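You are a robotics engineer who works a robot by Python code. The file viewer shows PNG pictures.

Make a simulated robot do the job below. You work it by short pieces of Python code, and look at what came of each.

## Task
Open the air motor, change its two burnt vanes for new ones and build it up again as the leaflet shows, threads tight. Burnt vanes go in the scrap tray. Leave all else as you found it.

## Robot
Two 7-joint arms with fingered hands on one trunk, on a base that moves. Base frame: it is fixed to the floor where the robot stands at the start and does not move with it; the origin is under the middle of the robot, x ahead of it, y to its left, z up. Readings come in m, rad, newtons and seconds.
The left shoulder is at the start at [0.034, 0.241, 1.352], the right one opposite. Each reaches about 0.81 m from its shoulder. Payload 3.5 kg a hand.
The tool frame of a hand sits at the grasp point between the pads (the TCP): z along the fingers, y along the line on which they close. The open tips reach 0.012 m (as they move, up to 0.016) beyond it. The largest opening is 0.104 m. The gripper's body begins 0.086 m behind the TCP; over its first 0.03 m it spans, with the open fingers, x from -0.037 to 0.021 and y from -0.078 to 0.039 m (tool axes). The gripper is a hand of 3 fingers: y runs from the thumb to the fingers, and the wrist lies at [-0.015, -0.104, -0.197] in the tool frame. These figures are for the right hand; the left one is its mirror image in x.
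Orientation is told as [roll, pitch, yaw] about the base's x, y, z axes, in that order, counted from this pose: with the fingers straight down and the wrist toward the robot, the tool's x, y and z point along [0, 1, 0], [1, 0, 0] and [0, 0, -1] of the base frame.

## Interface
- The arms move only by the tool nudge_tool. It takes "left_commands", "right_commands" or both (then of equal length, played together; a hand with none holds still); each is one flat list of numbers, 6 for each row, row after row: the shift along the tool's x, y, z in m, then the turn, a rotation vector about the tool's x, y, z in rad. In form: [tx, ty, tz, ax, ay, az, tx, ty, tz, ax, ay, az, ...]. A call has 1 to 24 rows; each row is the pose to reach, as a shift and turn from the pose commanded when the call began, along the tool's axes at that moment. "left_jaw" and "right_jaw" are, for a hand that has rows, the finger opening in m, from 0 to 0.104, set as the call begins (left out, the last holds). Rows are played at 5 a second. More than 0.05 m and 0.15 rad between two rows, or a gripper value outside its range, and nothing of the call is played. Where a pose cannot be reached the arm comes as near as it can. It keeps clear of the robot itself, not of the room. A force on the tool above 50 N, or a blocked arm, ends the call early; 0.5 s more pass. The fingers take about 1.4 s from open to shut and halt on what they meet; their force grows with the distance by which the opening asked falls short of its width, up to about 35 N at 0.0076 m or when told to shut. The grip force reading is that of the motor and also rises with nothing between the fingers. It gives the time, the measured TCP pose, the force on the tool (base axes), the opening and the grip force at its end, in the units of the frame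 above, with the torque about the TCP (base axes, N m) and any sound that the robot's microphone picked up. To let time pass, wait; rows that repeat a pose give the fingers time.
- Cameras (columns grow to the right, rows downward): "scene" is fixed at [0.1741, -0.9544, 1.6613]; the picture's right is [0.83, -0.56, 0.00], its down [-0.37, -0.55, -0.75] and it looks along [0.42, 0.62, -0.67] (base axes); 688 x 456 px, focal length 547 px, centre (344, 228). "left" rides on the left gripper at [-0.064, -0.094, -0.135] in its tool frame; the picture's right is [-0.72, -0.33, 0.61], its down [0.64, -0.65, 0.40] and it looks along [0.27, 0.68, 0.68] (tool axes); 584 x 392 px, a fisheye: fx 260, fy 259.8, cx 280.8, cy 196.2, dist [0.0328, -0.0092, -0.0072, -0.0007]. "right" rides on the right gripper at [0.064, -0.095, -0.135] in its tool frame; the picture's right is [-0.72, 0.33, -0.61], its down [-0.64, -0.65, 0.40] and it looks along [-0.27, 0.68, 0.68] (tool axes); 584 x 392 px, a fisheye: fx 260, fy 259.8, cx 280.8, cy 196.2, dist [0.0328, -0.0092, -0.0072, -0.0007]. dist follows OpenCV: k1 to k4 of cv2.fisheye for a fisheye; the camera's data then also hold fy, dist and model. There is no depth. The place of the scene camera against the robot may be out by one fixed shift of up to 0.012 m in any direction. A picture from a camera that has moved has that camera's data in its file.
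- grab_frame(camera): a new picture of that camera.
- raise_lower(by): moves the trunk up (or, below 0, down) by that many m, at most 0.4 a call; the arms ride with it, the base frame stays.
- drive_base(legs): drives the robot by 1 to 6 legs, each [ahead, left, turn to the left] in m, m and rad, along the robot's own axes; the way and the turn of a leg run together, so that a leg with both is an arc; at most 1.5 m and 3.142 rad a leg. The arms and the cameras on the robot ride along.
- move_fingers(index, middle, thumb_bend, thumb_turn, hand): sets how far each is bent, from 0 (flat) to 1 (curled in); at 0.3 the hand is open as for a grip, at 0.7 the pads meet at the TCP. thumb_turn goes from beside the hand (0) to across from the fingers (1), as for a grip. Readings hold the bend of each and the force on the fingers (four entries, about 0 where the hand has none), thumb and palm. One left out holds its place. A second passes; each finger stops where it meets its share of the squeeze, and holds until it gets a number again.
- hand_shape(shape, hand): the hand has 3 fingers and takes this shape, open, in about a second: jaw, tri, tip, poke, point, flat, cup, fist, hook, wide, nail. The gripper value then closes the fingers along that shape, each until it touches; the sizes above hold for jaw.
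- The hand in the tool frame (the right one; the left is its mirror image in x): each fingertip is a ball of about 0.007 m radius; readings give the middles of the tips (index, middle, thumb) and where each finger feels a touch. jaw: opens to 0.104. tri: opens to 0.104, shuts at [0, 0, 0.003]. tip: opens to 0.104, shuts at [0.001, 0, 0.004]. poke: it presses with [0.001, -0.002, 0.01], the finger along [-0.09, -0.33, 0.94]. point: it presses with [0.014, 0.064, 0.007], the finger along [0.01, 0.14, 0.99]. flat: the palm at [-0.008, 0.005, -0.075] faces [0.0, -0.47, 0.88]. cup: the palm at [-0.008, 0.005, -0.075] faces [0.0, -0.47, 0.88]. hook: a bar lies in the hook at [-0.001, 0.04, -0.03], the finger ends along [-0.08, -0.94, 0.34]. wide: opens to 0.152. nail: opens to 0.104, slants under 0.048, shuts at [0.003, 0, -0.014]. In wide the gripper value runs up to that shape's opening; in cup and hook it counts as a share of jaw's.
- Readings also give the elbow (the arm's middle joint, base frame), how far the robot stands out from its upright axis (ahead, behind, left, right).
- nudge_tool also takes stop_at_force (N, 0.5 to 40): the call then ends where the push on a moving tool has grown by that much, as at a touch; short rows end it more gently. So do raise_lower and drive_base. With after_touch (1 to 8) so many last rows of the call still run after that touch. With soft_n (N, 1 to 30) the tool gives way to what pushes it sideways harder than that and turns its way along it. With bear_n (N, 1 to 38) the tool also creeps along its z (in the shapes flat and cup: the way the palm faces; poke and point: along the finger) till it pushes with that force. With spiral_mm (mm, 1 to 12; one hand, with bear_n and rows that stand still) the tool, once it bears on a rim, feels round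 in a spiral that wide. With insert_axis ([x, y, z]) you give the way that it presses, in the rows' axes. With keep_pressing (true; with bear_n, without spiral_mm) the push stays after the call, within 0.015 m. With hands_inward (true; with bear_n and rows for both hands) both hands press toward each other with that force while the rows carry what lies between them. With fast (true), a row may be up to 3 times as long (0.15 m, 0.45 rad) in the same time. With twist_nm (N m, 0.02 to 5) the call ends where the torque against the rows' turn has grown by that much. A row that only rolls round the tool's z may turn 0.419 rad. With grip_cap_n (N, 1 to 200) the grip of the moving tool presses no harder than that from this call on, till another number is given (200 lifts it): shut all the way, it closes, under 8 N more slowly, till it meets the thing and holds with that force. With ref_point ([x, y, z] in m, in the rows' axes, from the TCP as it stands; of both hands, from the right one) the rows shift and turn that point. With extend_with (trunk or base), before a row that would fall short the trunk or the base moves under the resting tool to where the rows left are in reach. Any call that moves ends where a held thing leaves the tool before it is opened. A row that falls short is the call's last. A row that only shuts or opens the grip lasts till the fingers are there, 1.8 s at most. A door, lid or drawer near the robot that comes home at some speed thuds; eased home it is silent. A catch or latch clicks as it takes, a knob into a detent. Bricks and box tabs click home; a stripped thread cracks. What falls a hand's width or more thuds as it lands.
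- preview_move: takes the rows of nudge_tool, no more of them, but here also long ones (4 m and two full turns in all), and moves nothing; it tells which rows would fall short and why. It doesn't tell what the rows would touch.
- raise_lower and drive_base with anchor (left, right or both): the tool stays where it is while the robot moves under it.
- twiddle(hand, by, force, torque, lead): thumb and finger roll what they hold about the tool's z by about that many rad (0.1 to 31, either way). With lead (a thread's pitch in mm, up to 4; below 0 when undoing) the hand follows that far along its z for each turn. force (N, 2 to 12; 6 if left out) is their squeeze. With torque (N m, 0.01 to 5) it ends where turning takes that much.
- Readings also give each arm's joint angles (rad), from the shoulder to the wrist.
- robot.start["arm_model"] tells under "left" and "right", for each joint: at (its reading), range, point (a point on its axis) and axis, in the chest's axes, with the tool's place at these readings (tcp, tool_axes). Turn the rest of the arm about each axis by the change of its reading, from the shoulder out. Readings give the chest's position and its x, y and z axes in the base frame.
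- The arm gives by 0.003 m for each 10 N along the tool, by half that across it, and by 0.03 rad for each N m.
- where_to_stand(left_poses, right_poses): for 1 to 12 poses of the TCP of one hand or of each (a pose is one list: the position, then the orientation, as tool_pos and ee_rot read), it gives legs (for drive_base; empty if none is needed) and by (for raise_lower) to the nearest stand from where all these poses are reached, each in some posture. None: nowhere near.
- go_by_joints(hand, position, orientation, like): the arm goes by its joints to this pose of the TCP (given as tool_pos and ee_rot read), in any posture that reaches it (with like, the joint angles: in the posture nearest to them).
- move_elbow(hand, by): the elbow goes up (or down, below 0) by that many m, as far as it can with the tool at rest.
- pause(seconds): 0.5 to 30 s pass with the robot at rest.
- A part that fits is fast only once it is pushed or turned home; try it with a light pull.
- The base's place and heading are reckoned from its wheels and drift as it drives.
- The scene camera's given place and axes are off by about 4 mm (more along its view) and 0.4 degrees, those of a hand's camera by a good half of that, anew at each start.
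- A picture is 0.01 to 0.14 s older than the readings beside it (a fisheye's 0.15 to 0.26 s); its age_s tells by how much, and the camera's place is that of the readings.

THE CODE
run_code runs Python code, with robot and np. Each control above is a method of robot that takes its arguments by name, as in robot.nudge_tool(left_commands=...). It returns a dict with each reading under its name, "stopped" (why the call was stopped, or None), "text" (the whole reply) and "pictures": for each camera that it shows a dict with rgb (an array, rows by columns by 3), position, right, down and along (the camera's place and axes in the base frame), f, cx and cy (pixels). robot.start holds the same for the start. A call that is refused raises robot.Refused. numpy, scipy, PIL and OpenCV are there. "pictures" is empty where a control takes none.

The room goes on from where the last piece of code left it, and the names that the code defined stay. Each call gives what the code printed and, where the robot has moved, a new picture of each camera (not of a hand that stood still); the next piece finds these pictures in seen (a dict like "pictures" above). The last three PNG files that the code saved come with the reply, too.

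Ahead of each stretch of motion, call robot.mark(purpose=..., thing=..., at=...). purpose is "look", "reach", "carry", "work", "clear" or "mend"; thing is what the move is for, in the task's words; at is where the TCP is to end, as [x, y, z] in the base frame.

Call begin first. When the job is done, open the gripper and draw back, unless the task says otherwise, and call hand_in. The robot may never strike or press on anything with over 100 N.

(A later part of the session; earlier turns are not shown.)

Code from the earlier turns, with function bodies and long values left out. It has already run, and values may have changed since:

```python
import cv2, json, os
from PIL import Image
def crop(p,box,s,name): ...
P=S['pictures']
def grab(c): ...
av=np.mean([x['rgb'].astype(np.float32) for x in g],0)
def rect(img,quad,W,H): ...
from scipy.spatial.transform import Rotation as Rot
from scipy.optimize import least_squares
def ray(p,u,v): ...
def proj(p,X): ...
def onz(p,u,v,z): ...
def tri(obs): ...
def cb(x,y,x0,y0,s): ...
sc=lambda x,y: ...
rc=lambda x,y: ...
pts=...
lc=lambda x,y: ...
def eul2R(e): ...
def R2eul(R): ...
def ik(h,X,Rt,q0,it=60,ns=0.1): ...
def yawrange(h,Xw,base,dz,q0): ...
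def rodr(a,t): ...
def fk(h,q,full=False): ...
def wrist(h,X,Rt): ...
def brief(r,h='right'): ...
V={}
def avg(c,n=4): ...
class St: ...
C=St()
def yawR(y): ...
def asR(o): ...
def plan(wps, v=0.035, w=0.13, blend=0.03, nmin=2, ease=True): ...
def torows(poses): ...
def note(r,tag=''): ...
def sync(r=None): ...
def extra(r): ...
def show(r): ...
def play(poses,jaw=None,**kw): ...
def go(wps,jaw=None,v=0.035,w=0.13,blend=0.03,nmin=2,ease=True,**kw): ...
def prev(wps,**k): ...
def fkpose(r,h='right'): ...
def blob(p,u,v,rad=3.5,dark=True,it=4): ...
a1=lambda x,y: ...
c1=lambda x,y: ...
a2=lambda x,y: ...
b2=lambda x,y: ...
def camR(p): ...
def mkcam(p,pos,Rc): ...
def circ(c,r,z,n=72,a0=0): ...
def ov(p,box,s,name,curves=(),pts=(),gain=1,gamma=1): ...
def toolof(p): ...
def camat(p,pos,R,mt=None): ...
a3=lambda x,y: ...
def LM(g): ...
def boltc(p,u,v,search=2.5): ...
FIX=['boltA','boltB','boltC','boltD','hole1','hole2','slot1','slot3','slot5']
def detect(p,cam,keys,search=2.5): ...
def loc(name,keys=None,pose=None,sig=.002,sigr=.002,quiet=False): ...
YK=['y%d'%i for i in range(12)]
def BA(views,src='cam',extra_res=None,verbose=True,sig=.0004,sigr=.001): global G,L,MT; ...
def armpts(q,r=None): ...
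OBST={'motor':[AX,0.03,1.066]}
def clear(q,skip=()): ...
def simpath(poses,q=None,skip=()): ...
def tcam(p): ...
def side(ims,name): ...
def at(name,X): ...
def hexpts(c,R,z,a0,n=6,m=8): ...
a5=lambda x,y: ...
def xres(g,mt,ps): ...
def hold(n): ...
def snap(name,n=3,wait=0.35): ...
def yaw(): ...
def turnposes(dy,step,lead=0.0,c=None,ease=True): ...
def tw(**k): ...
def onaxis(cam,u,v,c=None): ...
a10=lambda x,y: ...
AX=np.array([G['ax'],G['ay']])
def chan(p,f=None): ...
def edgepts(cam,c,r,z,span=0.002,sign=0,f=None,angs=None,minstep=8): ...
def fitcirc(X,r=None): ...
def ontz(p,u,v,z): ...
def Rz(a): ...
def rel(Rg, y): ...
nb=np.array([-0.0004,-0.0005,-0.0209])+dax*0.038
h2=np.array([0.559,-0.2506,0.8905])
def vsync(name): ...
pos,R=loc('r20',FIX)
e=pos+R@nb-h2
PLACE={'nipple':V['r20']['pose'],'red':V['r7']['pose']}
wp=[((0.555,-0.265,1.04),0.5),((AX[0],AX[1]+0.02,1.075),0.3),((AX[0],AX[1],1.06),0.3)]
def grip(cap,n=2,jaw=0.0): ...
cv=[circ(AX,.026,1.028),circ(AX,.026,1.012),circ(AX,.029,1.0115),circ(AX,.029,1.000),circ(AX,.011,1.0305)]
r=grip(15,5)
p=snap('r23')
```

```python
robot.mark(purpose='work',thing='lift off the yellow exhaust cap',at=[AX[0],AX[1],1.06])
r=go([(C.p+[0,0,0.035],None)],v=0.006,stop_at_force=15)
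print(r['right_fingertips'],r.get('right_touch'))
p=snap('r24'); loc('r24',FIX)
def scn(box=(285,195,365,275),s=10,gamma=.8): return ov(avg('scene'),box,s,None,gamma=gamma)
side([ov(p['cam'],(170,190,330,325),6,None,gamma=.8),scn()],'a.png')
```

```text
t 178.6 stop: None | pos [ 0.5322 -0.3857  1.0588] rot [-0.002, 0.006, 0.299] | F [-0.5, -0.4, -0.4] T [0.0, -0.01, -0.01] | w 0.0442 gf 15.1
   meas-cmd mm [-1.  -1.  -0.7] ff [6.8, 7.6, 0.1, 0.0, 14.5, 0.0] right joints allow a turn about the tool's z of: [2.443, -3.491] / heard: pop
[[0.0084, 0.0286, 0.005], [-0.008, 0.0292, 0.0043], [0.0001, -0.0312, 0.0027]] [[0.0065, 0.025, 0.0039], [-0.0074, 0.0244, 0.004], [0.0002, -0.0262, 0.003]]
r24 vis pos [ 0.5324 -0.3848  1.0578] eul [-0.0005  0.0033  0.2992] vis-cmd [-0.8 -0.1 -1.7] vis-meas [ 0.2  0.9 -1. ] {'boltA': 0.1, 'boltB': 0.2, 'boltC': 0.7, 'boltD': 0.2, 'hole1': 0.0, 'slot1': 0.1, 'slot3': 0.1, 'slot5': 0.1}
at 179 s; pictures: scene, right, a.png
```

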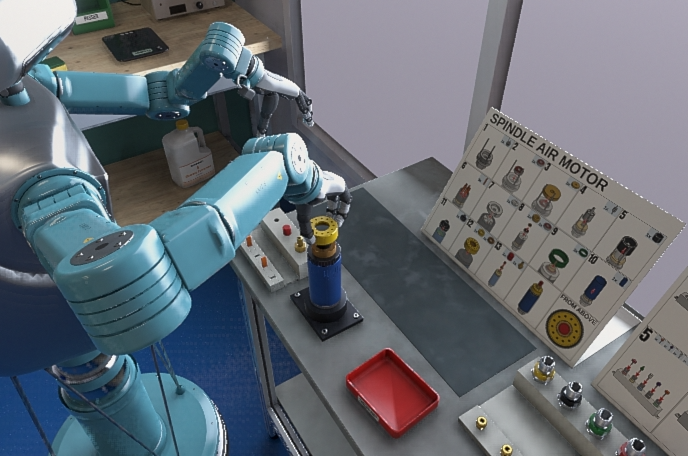

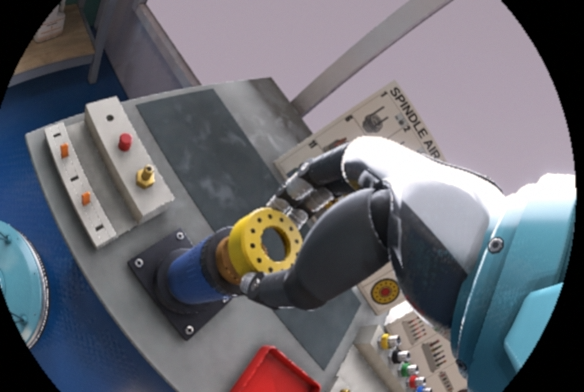

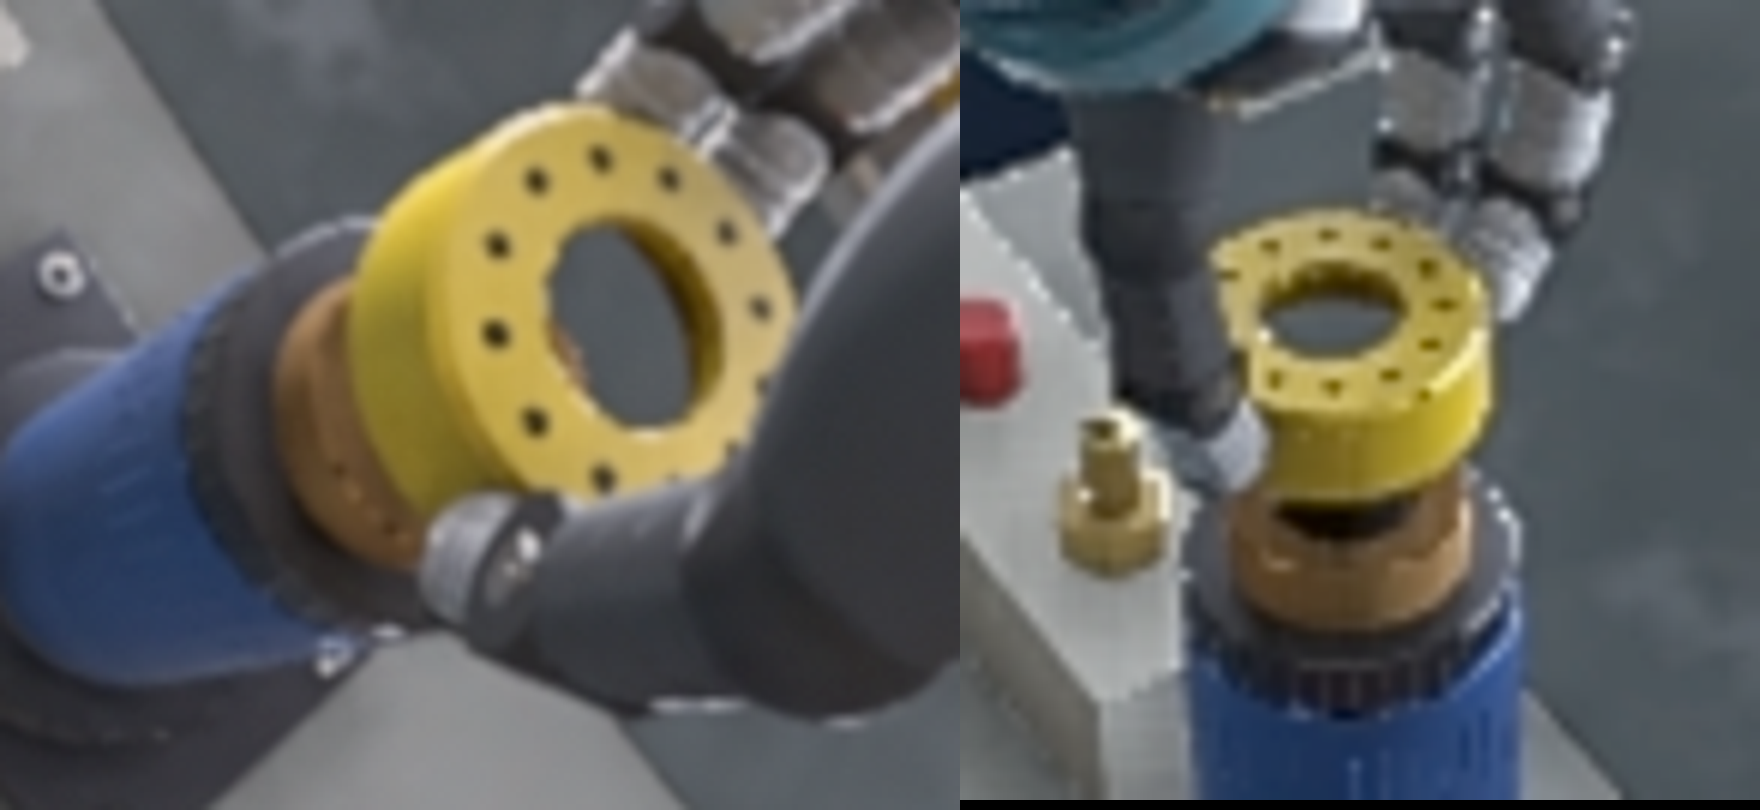

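```python
s0=dict(P['scene']); s0['rgb']=av.round().astype(np.uint8)
so={k:sc(*pts[k][0])[1:] for k in('boltA','boltB','boltC','hole2','slot1','slot3','slot5')}
for k in so:
    so[k]=boltc(s0,*so[k],1.0) if k[0]=='b' else blob(s0,*so[k],4.5)
X=[L[k] for k in so]+[np.r_[AX,1.066]]; U=list(so.values())+[sc(452,158)[1:]]
Rs=camR(s0)
f=lambda x:np.r_[((proj(mkcam(s0,s0['position']+x[:3],Rot.from_rotvec(x[3:]).as_matrix()@Rs),np.array(X))-U)/.3).ravel(),x[:3]/.008,x[3:]/.007]
s=least_squares(f,np.zeros(6),loss='soft_l1'); print(s.x,(s.fun[:-6]*.3).round(1))
SP,SR=s0['position']+s.x[:3],Rot.from_rotvec(s.x[3:]).as_matrix()@Rs
def scam(n=4): return mkcam(avg('scene',n),SP,SR)
def scn(box=(285,195,365,275),s=10,gamma=.8,curves=()): return ov(scam(),box,s,None,curves,gamma=gamma)
sc_=scam()
for k,uv in dict(m1=(298,213),m2=(362,187),m3=(459,397),m4=(536,349),leafL=(421,230),leafR=(572,367)).items(): print(k,onz(sc_,*uv,0.852))
for k,uv in dict(t1=(387,348),t2=(346,377),t3=(397,436),t4=(439,398)).items(): print(k,onz(sc_,*uv,0.872))
print(tri([(V['r1']['cam'],)+c1(487,153),(V['r2']['cam'],)+b2(511,134),(sc_,)+sc(352,113)[1:]]))
OBST['motor'][2]=1.031
for X_,y in[((0.745,-0.565),0),((0.745,-0.565),-0.3),((0.665,-0.60),0.1),((0.665,-0.52),0.4)]:
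    wp=[((X_[0]-.03,X_[1]+.03,1.03),y),((X_[0],X_[1],0.93),y),((X_[0],X_[1],0.865),y)]
    print(X_,y,simpath(plan(wp))); prev(wp)
```

```text
[ 0.0021 -0.0162  0.0014  0.0053 -0.0019 -0.0042] [ 0.1  0.1  0.1 -0.2 -0.1  0.1  0.2  0.2 -4.1 -2.3  0.  -0.1  0.1  0.2 -0.1  0. ]
m1 [ 0.6357 -0.1096  0.852 ]
m2 [ 0.8154 -0.1129  0.852 ]
m3 [ 0.6118 -0.6698  0.852 ]
m4 [ 0.792  -0.6769  0.852 ]
leafL [ 0.8312 -0.3155  0.852 ]
leafR [ 0.814  -0.7378  0.852 ]
t1 [ 0.5639 -0.5355  0.872 ]
t2 [ 0.4716 -0.5431  0.872 ]
t3 [ 0.4768 -0.6727  0.872 ]
t4 [ 0.5732 -0.6603  0.872 ]
(array([ 0.6355, -0.1084,  0.8498]), [array([ 0. , -0.7]), array([-0.1, -0.1]), array([0.1, 0.6])])
(0.745, -0.565) 0 (array([-1.1319,  2.2689,  0.6462,  0.9572,  2.4084, -0.4068, -0.3179]), np.float64(0.0747566846330611), (np.float64(0.063), 'motor', 13))
14 rows: right hand would fall short: row 14 (row 14: joint 1, 5 at its end (1 is at the shoulder); short by 0.006 m and 0.0 rad; another posture of the arm reaches the last pose; with extend_with the robot looks for a place from which the rows are in reach)
right fingertips at the last pose, as now bent (base frame): [[0.772, -0.558, 0.86], [0.772, -0.575, 0.86], [0.712, -0.566, 0.862]]
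(0.745, -0.565) -0.3 (array([-1.1319,  2.345 ,  0.4757,  1.0642,  1.8878, -0.3383,  0.5586]), np.float64(0.014149941920027697), (np.float64(0.063), 'motor', 13))
14 rows: every row is in reach
right fingertips at the last pose, as now bent (base frame): [[0.774, -0.567, 0.86], [0.769, -0.583, 0.86], [0.714, -0.557, 0.862]]
(0.665, -0.6) 0.1 (array([-1.0904,  1.9857,  0.6122,  1.2158,  2.304 , -0.4083, -0.4822]), np.float64(2.7994743096003765e-06), (np.float64(0.065), 'motor', 13))
13 rows: every row is in reach
right fingertips at the last pose, as now bent (base frame): [[0.691, -0.589, 0.861], [0.693, -0.606, 0.861], [0.632, -0.604, 0.862]]
(0.665, -0.52) 0.4 (array([-1.0905,  2.0151,  0.6594,  1.3565,  2.3443, -0.4375, -0.6885]), np.float64(3.9722850329945615e-06), (np.float64(0.057), 'motor', 9))
11 rows: every row is in reach
right fingertips at the last pose, as now bent (base frame): [[0.687, -0.502, 0.861], [0.693, -0.517, 0.861], [0.635, -0.533, 0.862]]
at 179 s; pictures: scene
```

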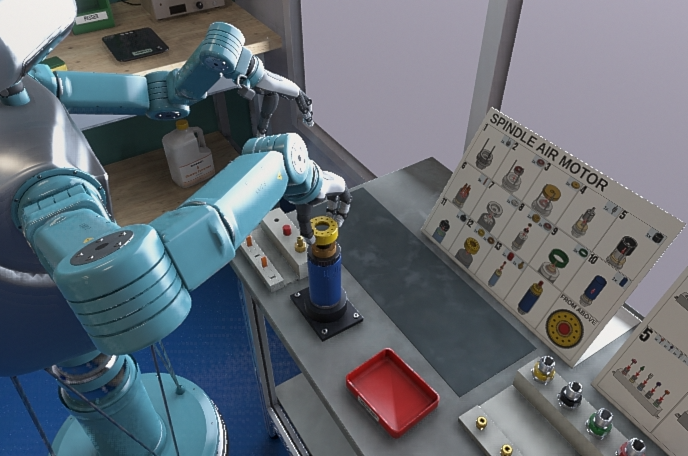

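```python
def touchdown(dz=0.014,f=2.5,v=0.003):
    r=go([(C.p+[0,0,-dz],None)],v=v,stop_at_force=f,ease=False); return r
vsync('r24'); Rg=V['r24']['pose'][1]
robot.mark(purpose='carry',thing='yellow exhaust cap to the mat',at=[0.655,-0.625,0.862])
Rf=rel(Rg,0.0)
wp=[((0.60,-0.53,1.05),rel(Rg,0.1)),((0.655,-0.625,0.94),Rf),((0.655,-0.625,0.870),Rf)]
print(simpath(plan(wp)))
r=go(wp,blend=0.06)
r=touchdown(); print(r.get('right_touch'))
p=snap('r25'); loc('r25',FIX)
ov(p['cam'],(170,180,340,330),6,'a.png',gamma=.8)
```

```text
(array([-1.0294,  1.9574,  0.5489,  1.2157,  2.2322, -0.4015, -0.3568]), np.float64(1.988882025831499e-06), (np.float64(0.066), 'motor', 14))
t 181.6 stop: None | pos [ 0.6547 -0.6266  0.8721] rot [-0.003, 0.004, 0.0] | F [0.6, -0.2, -0.6] T [-0.03, 0.03, 0.02] | w 0.0432 gf 15.3
   meas-cmd mm [-0.3 -1.6  2.1] ff [6.8, 7.4, 0.0, 0.0, 13.8, 0.0] right joints allow a turn about the tool's z of: [0.0, -0.175]
t 183.0 stop: stopped in row 4 (right hand): the force on the tool changed by as much as was asked; the commanded pose now lies on the row's line, as far along as the tool got | pos [ 0.6556 -0.6256  0.866 ] rot [-0.001, 0.004, 0.0] | F [-0.1, -0.2, 1.2] T [0.06, -0.02, 0.01] | w 0.0432 gf 14.9
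   meas-cmd mm [0. 0. 0.] ff [6.8, 7.4, 0.0, 0.0, 14.0, 0.1] right joints allow a turn about the tool's z of: [0.0, 0.0] / stopped in row 4 (right hand): the force on the tool changed by as much as was asked; the commanded pose now lies on the row's line, as far along as the tool got
[[0.007, 0.0243, 0.004], [-0.0068, 0.0243, 0.0037], [0.0002, -0.0253, 0.0029]]
no landmarks
at 183 s; pictures: scene, right, a.png
```

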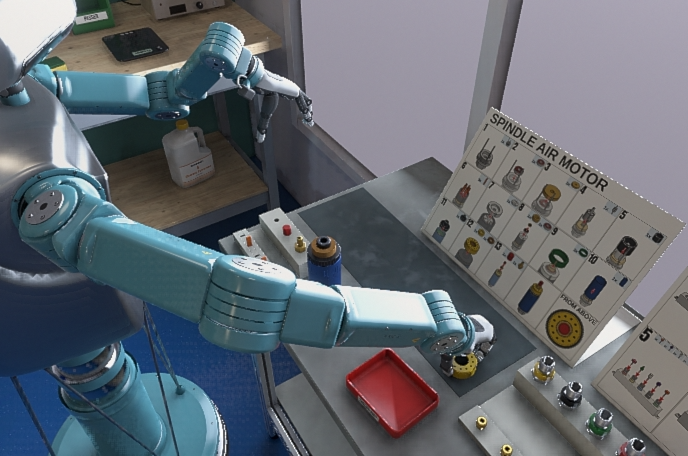

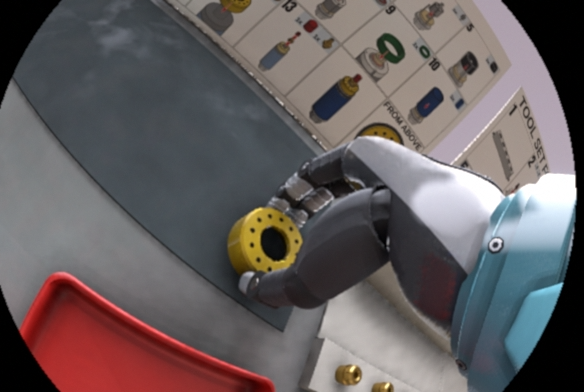

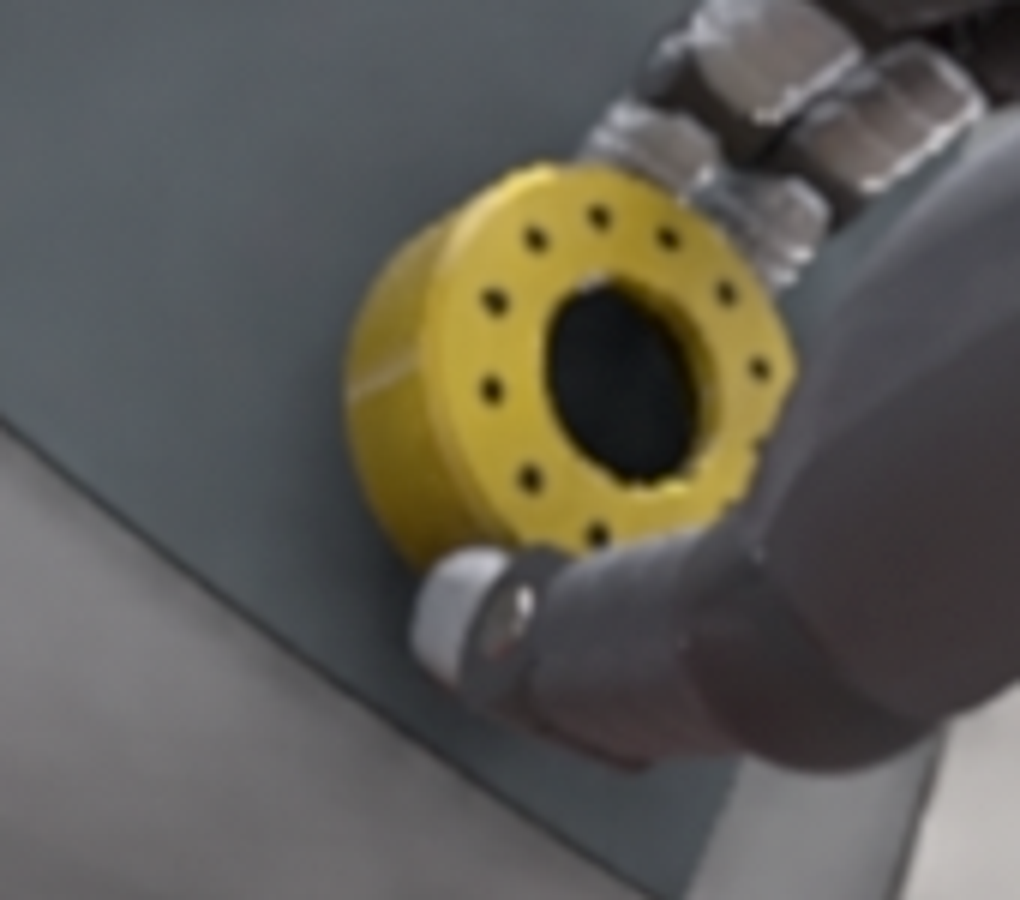

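```python
PLACE['yellow']=(C.p.copy(),C.R.copy())
robot.mark(purpose='clear',thing='yellow exhaust cap',at=[0.655,-0.625,0.91])
r=play(hold(2)+plan([(C.p+[0,0,0.035],None)],v=0.02,ease=False),jaw=0.066)
p=snap('r26'); im1=ov(p,(170,180,340,330),5,None,gamma=.8)
robot.mark(purpose='reach',thing='brown silencer ring',at=[AX[0],AX[1],1.023])
wp=[((0.63,-0.58,1.02),0.05),((AX[0]+.01,AX[1]-.02,1.07),0.2),((AX[0],AX[1],1.045),0.2)]
print(simpath(plan(wp)))
r=go(wp,blend=0.05)
p=snap('r27'); loc('r27',FIX)
cv=[circ(AX,.021,1.023),circ(AX,.021,1.0115),circ(AX,.029,1.0115),circ(AX,.029,1.000),circ(AX,.011,1.0305)]
ov(p['cam'],(170,200,300,315),9,'b.png',cv,gamma=.7); im1.save('a.png')
```

```text
t 185.3 stop: None | pos [ 0.655  -0.6252  0.9014] rot [-0.001, 0.004, 0.0] | F [0.3, 0.2, 0.2] T [0.02, 0.05, -0.03] | w 0.0666 gf 0.1
   meas-cmd mm [-0.6  0.4  0.4] ff [0.0, 0.0, 0.1, 0.0, 0.0, 0.0] right joints allow a turn about the tool's z of: [0.0, -0.524]
(array([ 0.1367,  1.7689,  0.1821,  2.3322,  1.4332, -1.0269,  0.6945]), np.float64(1.1496162246250535e-06), (np.float64(0.054), 'motor', 14))
t 188.3 stop: None | pos [ 0.5323 -0.3855  1.0465] rot [0.003, 0.0, 0.198] | F [-0.4, -0.1, -0.2] T [-0.03, -0.02, -0.02] | w 0.0667 gf 0.1
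   meas-cmd mm [-0.9 -0.8  1.5] ff [0.1, 0.1, 0.1, 0.0, 0.1, 0.0] right joints allow a turn about the tool's z of: [2.443, -3.491]
r27 vis pos [ 0.5334 -0.3849  1.046 ] eul [ 0.0011 -0.      0.1983] vis-cmd [ 0.2 -0.1  1. ] vis-meas [ 1.1  0.6 -0.5] {'boltA': 0.1, 'boltB': 0.0, 'boltD': 0.1, 'hole1': 0.1, 'slot1': 0.0, 'slot3': 0.1, 'slot5': 0.2}
at 188 s; pictures: scene, right, b.png, a.png
```

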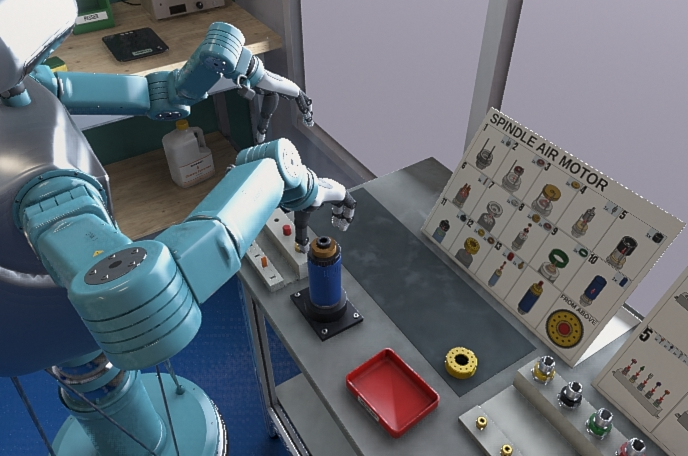

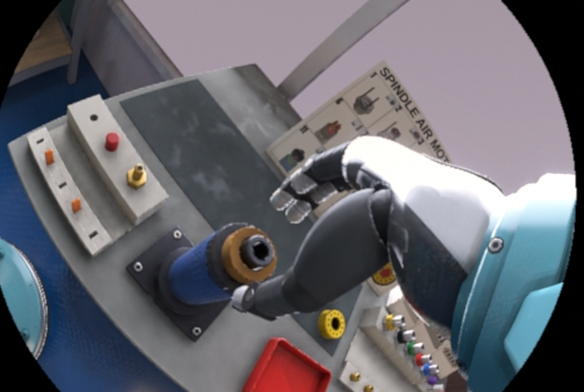

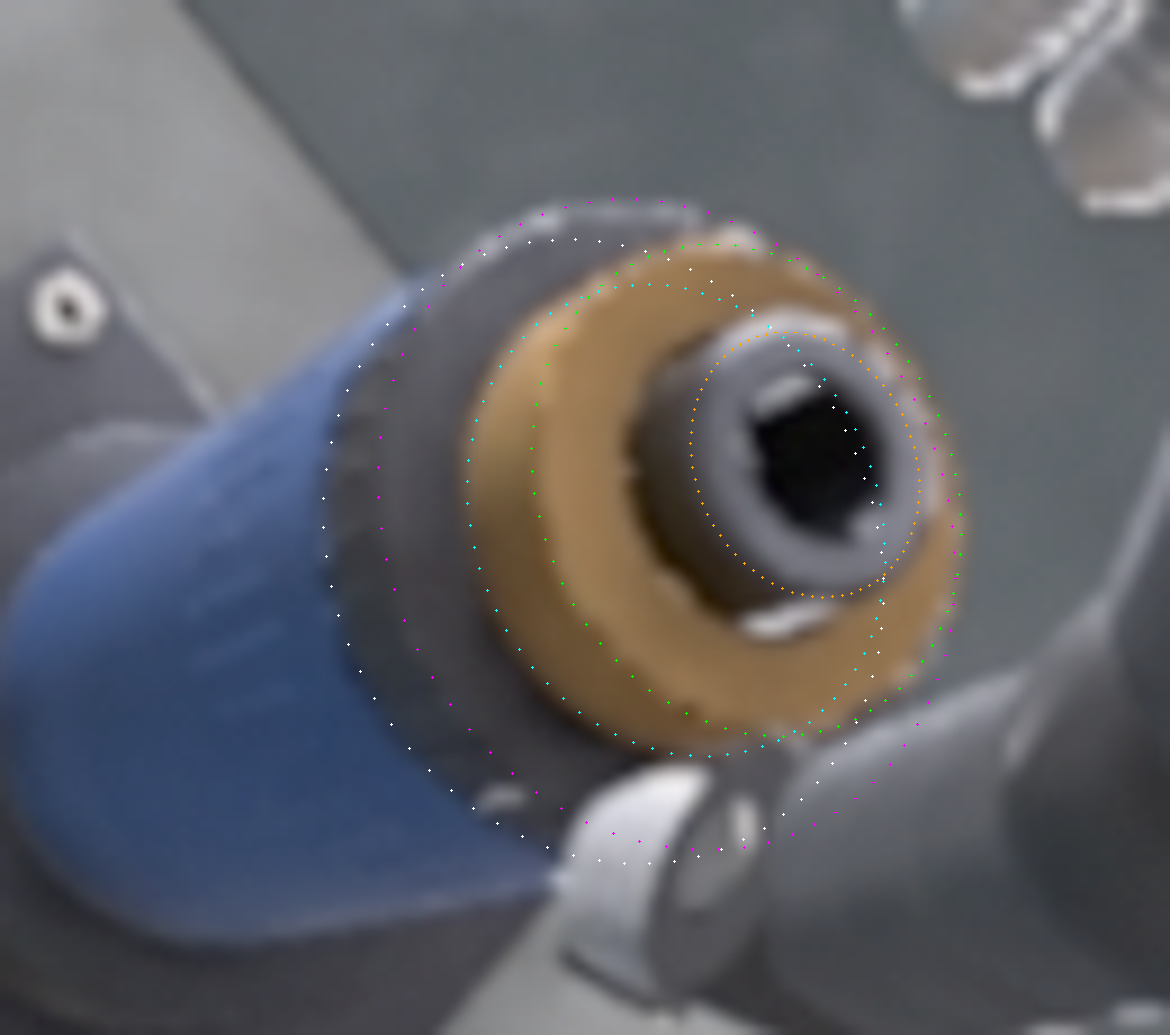

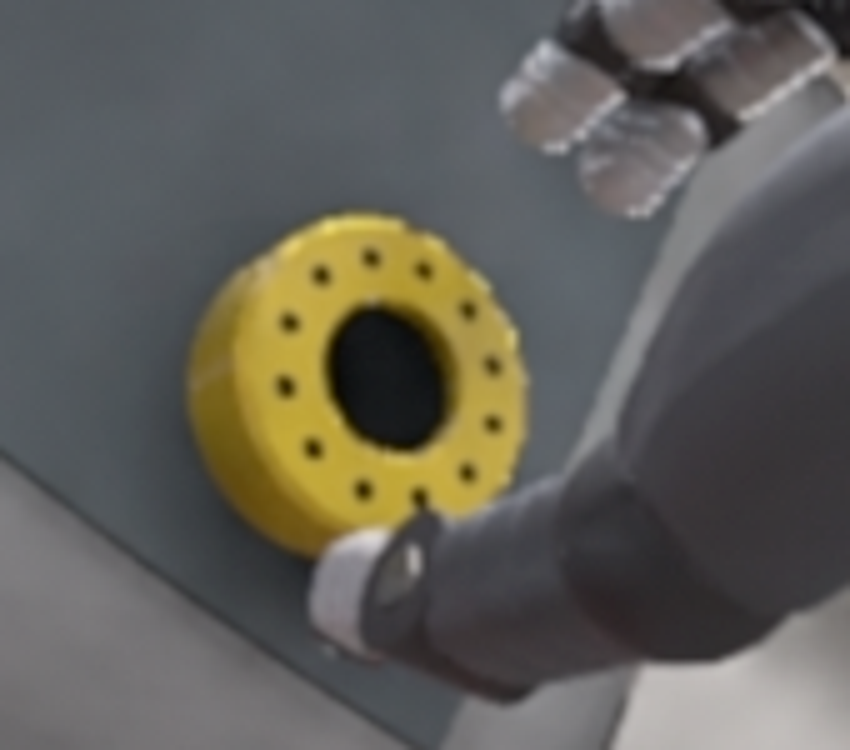

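```python
vsync('r27')
r=go([((AX[0],AX[1],1.0235),0.2)],v=0.012,jaw=0.056)
r=grip(10,5)
p=snap('r28'); loc('r28',FIX); print(at('r28',np.r_[AX,1.0235])); im1=ov(p['cam'],(190,190,330,320),6,None,gamma=.8)
robot.mark(purpose='work',thing='lift off the silencer ring',at=[AX[0],AX[1],1.055])
r=go([(C.p+[0,0,0.03],None)],v=0.006,stop_at_force=10)
print(r['right_fingertips'],r.get('right_touch'))
p=snap('r29'); loc('r29',FIX)
side([im1,ov(p['cam'],(180,190,330,320),6,None,gamma=.8)],'a.png')
```

```text
t 189.4 stop: None | pos [ 0.5328 -0.3837  1.0223] rot [0.003, 0.0, 0.198] | F [-0.2, 1.1, 1.1] T [-0.04, -0.01, 0.02] | w 0.0556 gf 0.1
   meas-cmd mm [-0.4  1.  -1.2] ff [0.0, 0.0, 0.0, 0.1, 0.0, 0.0] right joints allow a turn about the tool's z of: [2.269, -3.665]
t 191.6 stop: None | pos [ 0.5328 -0.3837  1.0223] rot [0.003, 0.0, 0.198] | F [-0.1, 0.7, -0.8] T [0.05, -0.05, 0.0] | w 0.0334 gf 10.1
   meas-cmd mm [-0.4  1.  -1.2] ff [5.3, 5.6, 0.0, 0.0, 10.4, 0.0] right joints allow a turn about the tool's z of: [2.269, -3.665]
   tips [[0.0096, 0.0224, 0.0042], [-0.0087, 0.0232, 0.0049], [0.0004, -0.0246, 0.0032]] touch [[0.0063, 0.0185, 0.004], [-0.007, 0.0187, 0.0041], [0.001, -0.021, 0.0021]]
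r28 vis pos [ 0.5337 -0.3847  1.0219] eul [ 0.0019 -0.0007  0.1993] vis-cmd [ 0.5 -0.  -1.6] vis-meas [ 0.9 -1.  -0.4] {'boltA': 0.1, 'boltB': 0.2, 'boltD': 0.2, 'hole1': 0.1, 'slot1': 0.1, 'slot3': 0.2, 'slot5': 0.1}
[ 0.0001 -0.0005 -0.0016]
t 193.6 stop: None | pos [ 0.5328 -0.3841  1.0527] rot [0.003, 0.0, 0.198] | F [0.0, 0.7, -1.0] T [0.0, 0.01, -0.01] | w 0.0336 gf 9.8
   meas-cmd mm [-0.4  0.6 -0.8] ff [5.3, 5.5, 0.0, 0.0, 10.4, 0.0] right joints allow a turn about the tool's z of: [2.443, -3.491]
[[0.0096, 0.0224, 0.0042], [-0.0087, 0.0232, 0.0049], [0.0004, -0.0246, 0.0032]] [[0.0064, 0.0194, 0.0046], [-0.0059, 0.0191, 0.0036], [0.001, -0.021, 0.0027]]
r29 vis pos [ 0.5342 -0.3847  1.053 ] eul [ 0.0016 -0.0005  0.198 ] vis-cmd [ 1.  -0.  -0.5] vis-meas [ 1.4 -0.6  0.3] {'boltA': 0.1, 'boltB': 0.0, 'boltD': 0.1, 'hole1': 0.1, 'slot1': 0.1, 'slot3': 0.1, 'slot5': 0.1}
at 194 s; pictures: scene, right, a.png
```

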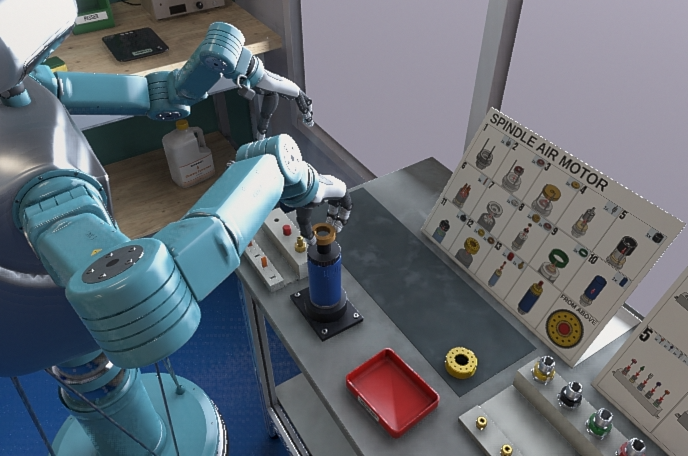

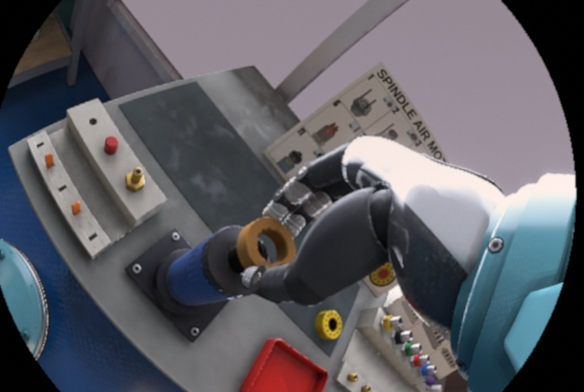

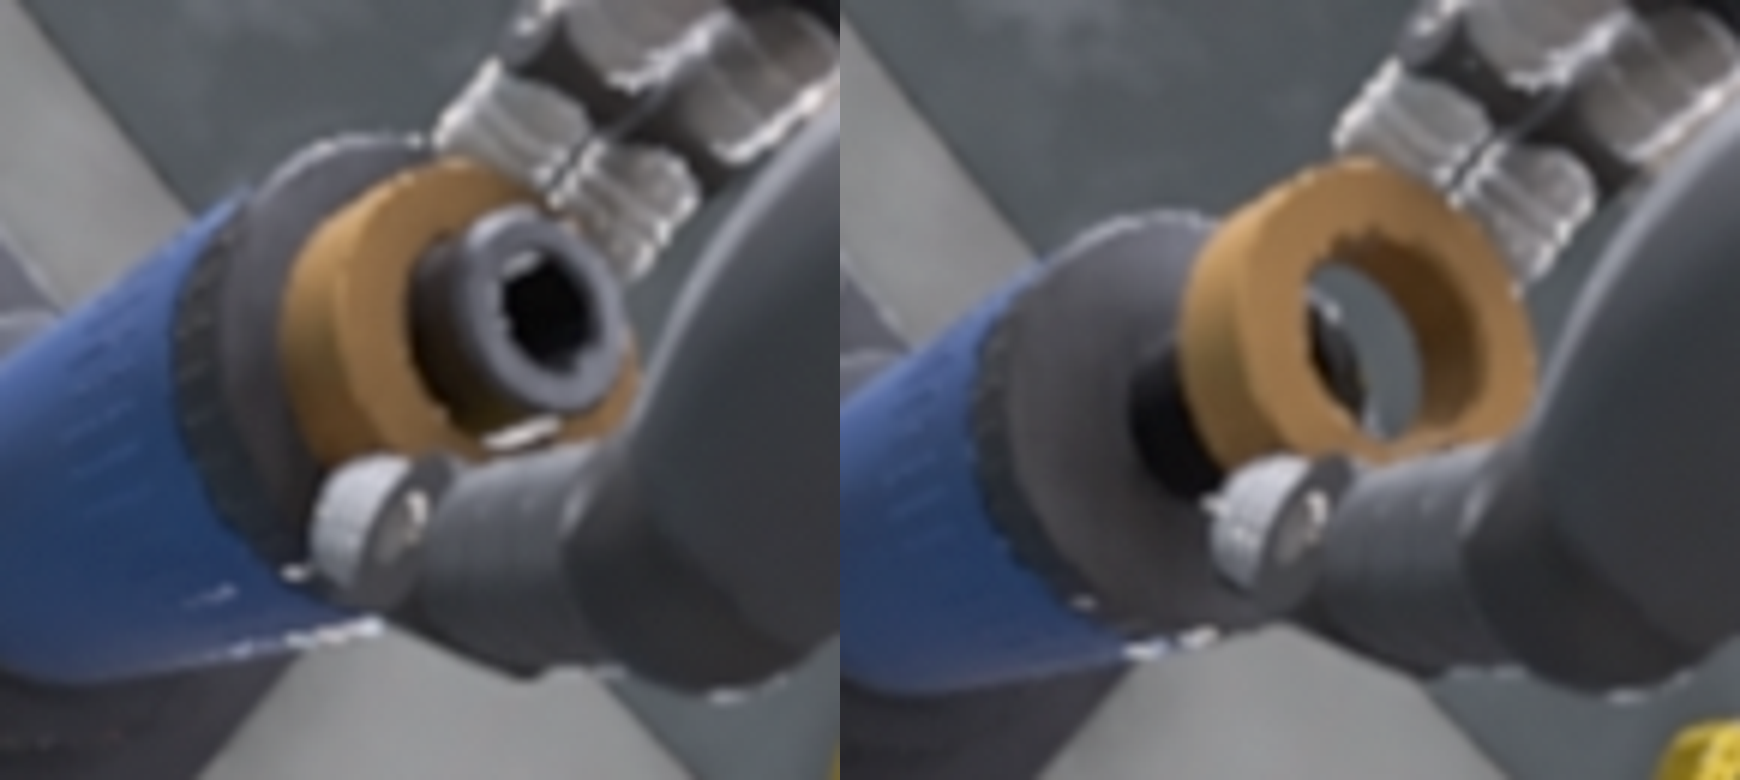

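```python
vsync('r29'); Rg=V['r29']['pose'][1]
robot.mark(purpose='carry',thing='brown silencer ring to the mat',at=[0.66,-0.55,0.863])
Rf=rel(Rg,0.15)
wp=[((0.615,-0.50,1.04),Rf),((0.66,-0.55,0.94),Rf),((0.66,-0.55,0.870),Rf)]
print(simpath(plan(wp)))
r=go(wp,blend=0.06)
r=touchdown(); print(r.get('right_touch'))
p=snap('r30'); PLACE['muffler']=(C.p.copy(),C.R.copy()); im1=ov(p,(170,180,340,330),5,None,gamma=.8)
if r['stopped'] and C.p[2]<0.868:
    robot.mark(purpose='clear',thing='brown silencer ring',at=[0.66,-0.55,0.90])
    r=play(hold(2)+plan([(C.p+[0,0,0.035],None)],v=0.02,ease=False),jaw=0.058)
    p=snap('r31'); side([im1,ov(p,(170,180,340,330),5,None,gamma=.8)],'a.png')
    for y0 in(-1.0,-1.4):
        wp=[((0.64,-0.52,1.0),0.0),((AX[0]+.02,AX[1]-.03,1.07),y0*.6),((AX[0],AX[1],1.05),y0),((AX[0],AX[1],1.0105),y0)]
        print(simpath(plan(wp),skip=())); prev(wp)
```

```text
(array([-0.939 ,  1.9983,  0.4851,  1.4243,  2.0537, -0.3408, -0.1994]), np.float64(1.5515958010123896e-06), (np.float64(0.06), 'motor', 13))
t 196.2 stop: None | pos [ 0.6579 -0.5501  0.8686] rot [0.0, -0.001, 0.152] | F [-0.1, -1.0, -0.6] T [-0.01, -0.03, -0.02] | w 0.0336 gf 10.1
   meas-cmd mm [-2.1 -0.1 -1.4] ff [5.4, 5.5, 0.1, 0.0, 10.2, 0.0] right joints allow a turn about the tool's z of: [0.0, -0.175]
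t 197.4 stop: stopped in row 4 (right hand): the force on the tool changed by as much as was asked; the commanded pose now lies on the row's line, as far along as the tool got | pos [ 0.6579 -0.5499  0.8643] rot [0.0, 0.0, 0.152] | F [-0.4, -0.4, 0.9] T [0.02, 0.03, -0.03] | w 0.0336 gf 10.6
   meas-cmd mm [0. 0. 0.] ff [5.3, 5.8, 0.0, 0.0, 11.2, 0.0] right joints allow a turn about the tool's z of: [0.0, -0.175] / stopped in row 4 (right hand): the force on the tool changed by as much as was asked; the commanded pose now lies on the row's line, as far along as the tool got
[[0.0065, 0.018, 0.0045], [-0.0054, 0.0192, 0.004], [0.0009, -0.0217, 0.0037]]
t 199.8 stop: None | pos [ 0.6588 -0.5507  0.8982] rot [0.0, -0.001, 0.152] | F [-0.1, -1.0, 0.4] T [0.03, 0.03, -0.01] | w 0.058 gf 0.0
   meas-cmd mm [ 0.9 -0.8 -1.1] ff [0.0, 0.0, 0.1, 0.0, 0.0, 0.0] right joints allow a turn about the tool's z of: [0.0, -0.698]
(array([-0.4565,  2.3119,  0.5646,  2.3421,  1.3584, -1.4363,  2.2898]), np.float64(1.0545420374241345e-05), (np.float64(0.02), 'motor', 14))
14 rows: every row is in reach
right fingertips at the last pose, as now bent (base frame): [[0.562, -0.41, 1.007], [0.546, -0.42, 1.007], [0.515, -0.354, 1.008]]
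(array([-0.557 ,  2.4269,  0.638 ,  2.1951,  1.5856, -1.5581,  2.5779]), np.float64(8.22283184807092e-06), (np.float64(0.02), 'motor', 14))
17 rows: every row is in reach
right fingertips at the last pose, as now bent (base frame): [[0.549, -0.419, 1.007], [0.532, -0.422, 1.007], [0.528, -0.348, 1.008]]
at 200 s; pictures: scene, right, a.png
```

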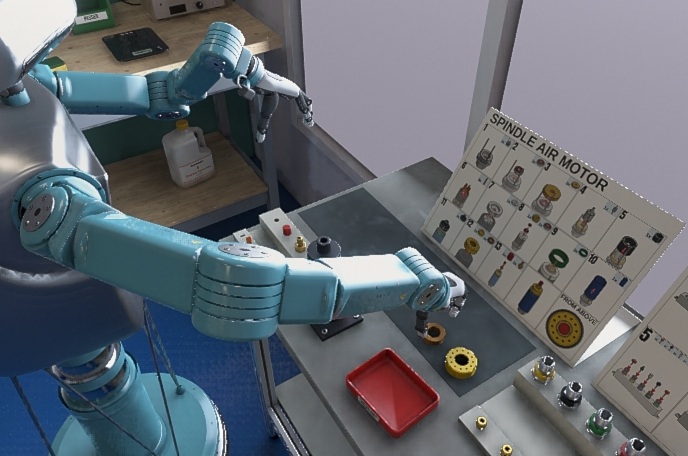

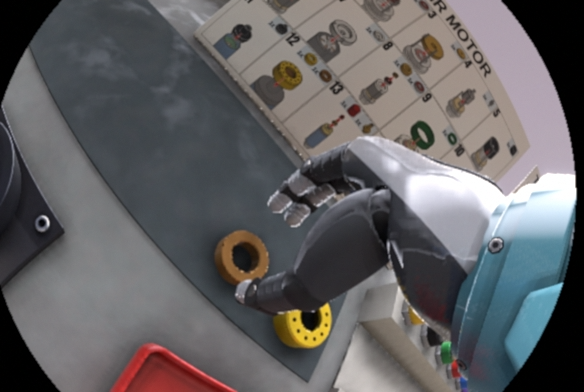

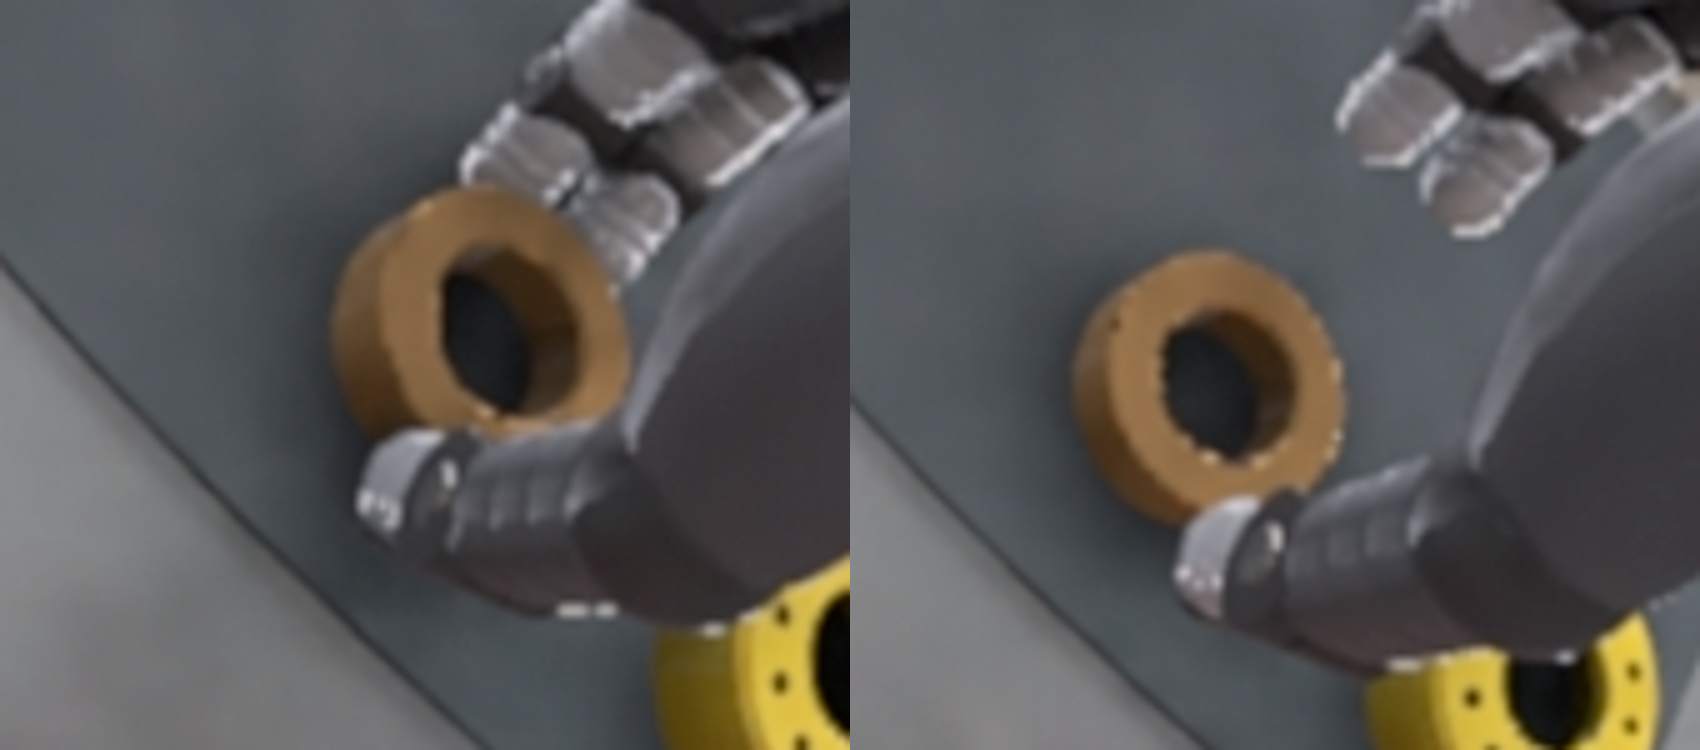

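```python
def pin(cam,look,up=(0,0,1),W=1200,H=900,f=1500):
    z=np.array(look,float)-cam['position']; z/=np.linalg.norm(z); x=np.cross(z,up); x/=np.linalg.norm(x); y=np.cross(z,x)
    uu,vv=np.meshgrid(np.arange(W)-W/2,np.arange(H)-H/2); D=z+uu[...,None]/f*x+vv[...,None]/f*y
    uv=proj(cam,cam['position']+D.reshape(-1,3)).reshape(H,W,2).astype(np.float32)
    return cv2.remap(cam['rgb'],uv[...,0],uv[...,1],cv2.INTER_LANCZOS4)
def planeview(cam,o,ex,ey,W,H,mmpp):
    uu,vv=np.meshgrid(np.arange(W)-W/2,np.arange(H)-H/2); X=np.array(o)+uu[...,None]*mmpp*np.array(ex)+vv[...,None]*mmpp*np.array(ey)
    uv=proj(cam,X.reshape(-1,3)).reshape(H,W,2).astype(np.float32)
    return cv2.remap(cam['rgb'],uv[...,0],uv[...,1],cv2.INTER_CUBIC)
p=snap('r31b',12); cam=camat(p,*p['cmd'])
ex=np.array([-.038,-1,0]);ex/=np.linalg.norm(ex); t=0.42; ey=-np.array([np.sin(t),-.038*np.sin(t),np.cos(t)])
im=planeview(cam,np.array([0.823,-0.527,0.855])-ey*0.15,ex,ey,1800,1300,0.00025).astype(np.float32)
im=im+1.2*(im-cv2.GaussianBlur(im,(0,0),6))
Image.fromarray(np.clip((im-10)*1.45,0,255).astype(np.uint8)).save('a.png')
```

```text
at 200 s; pictures: a.png
```

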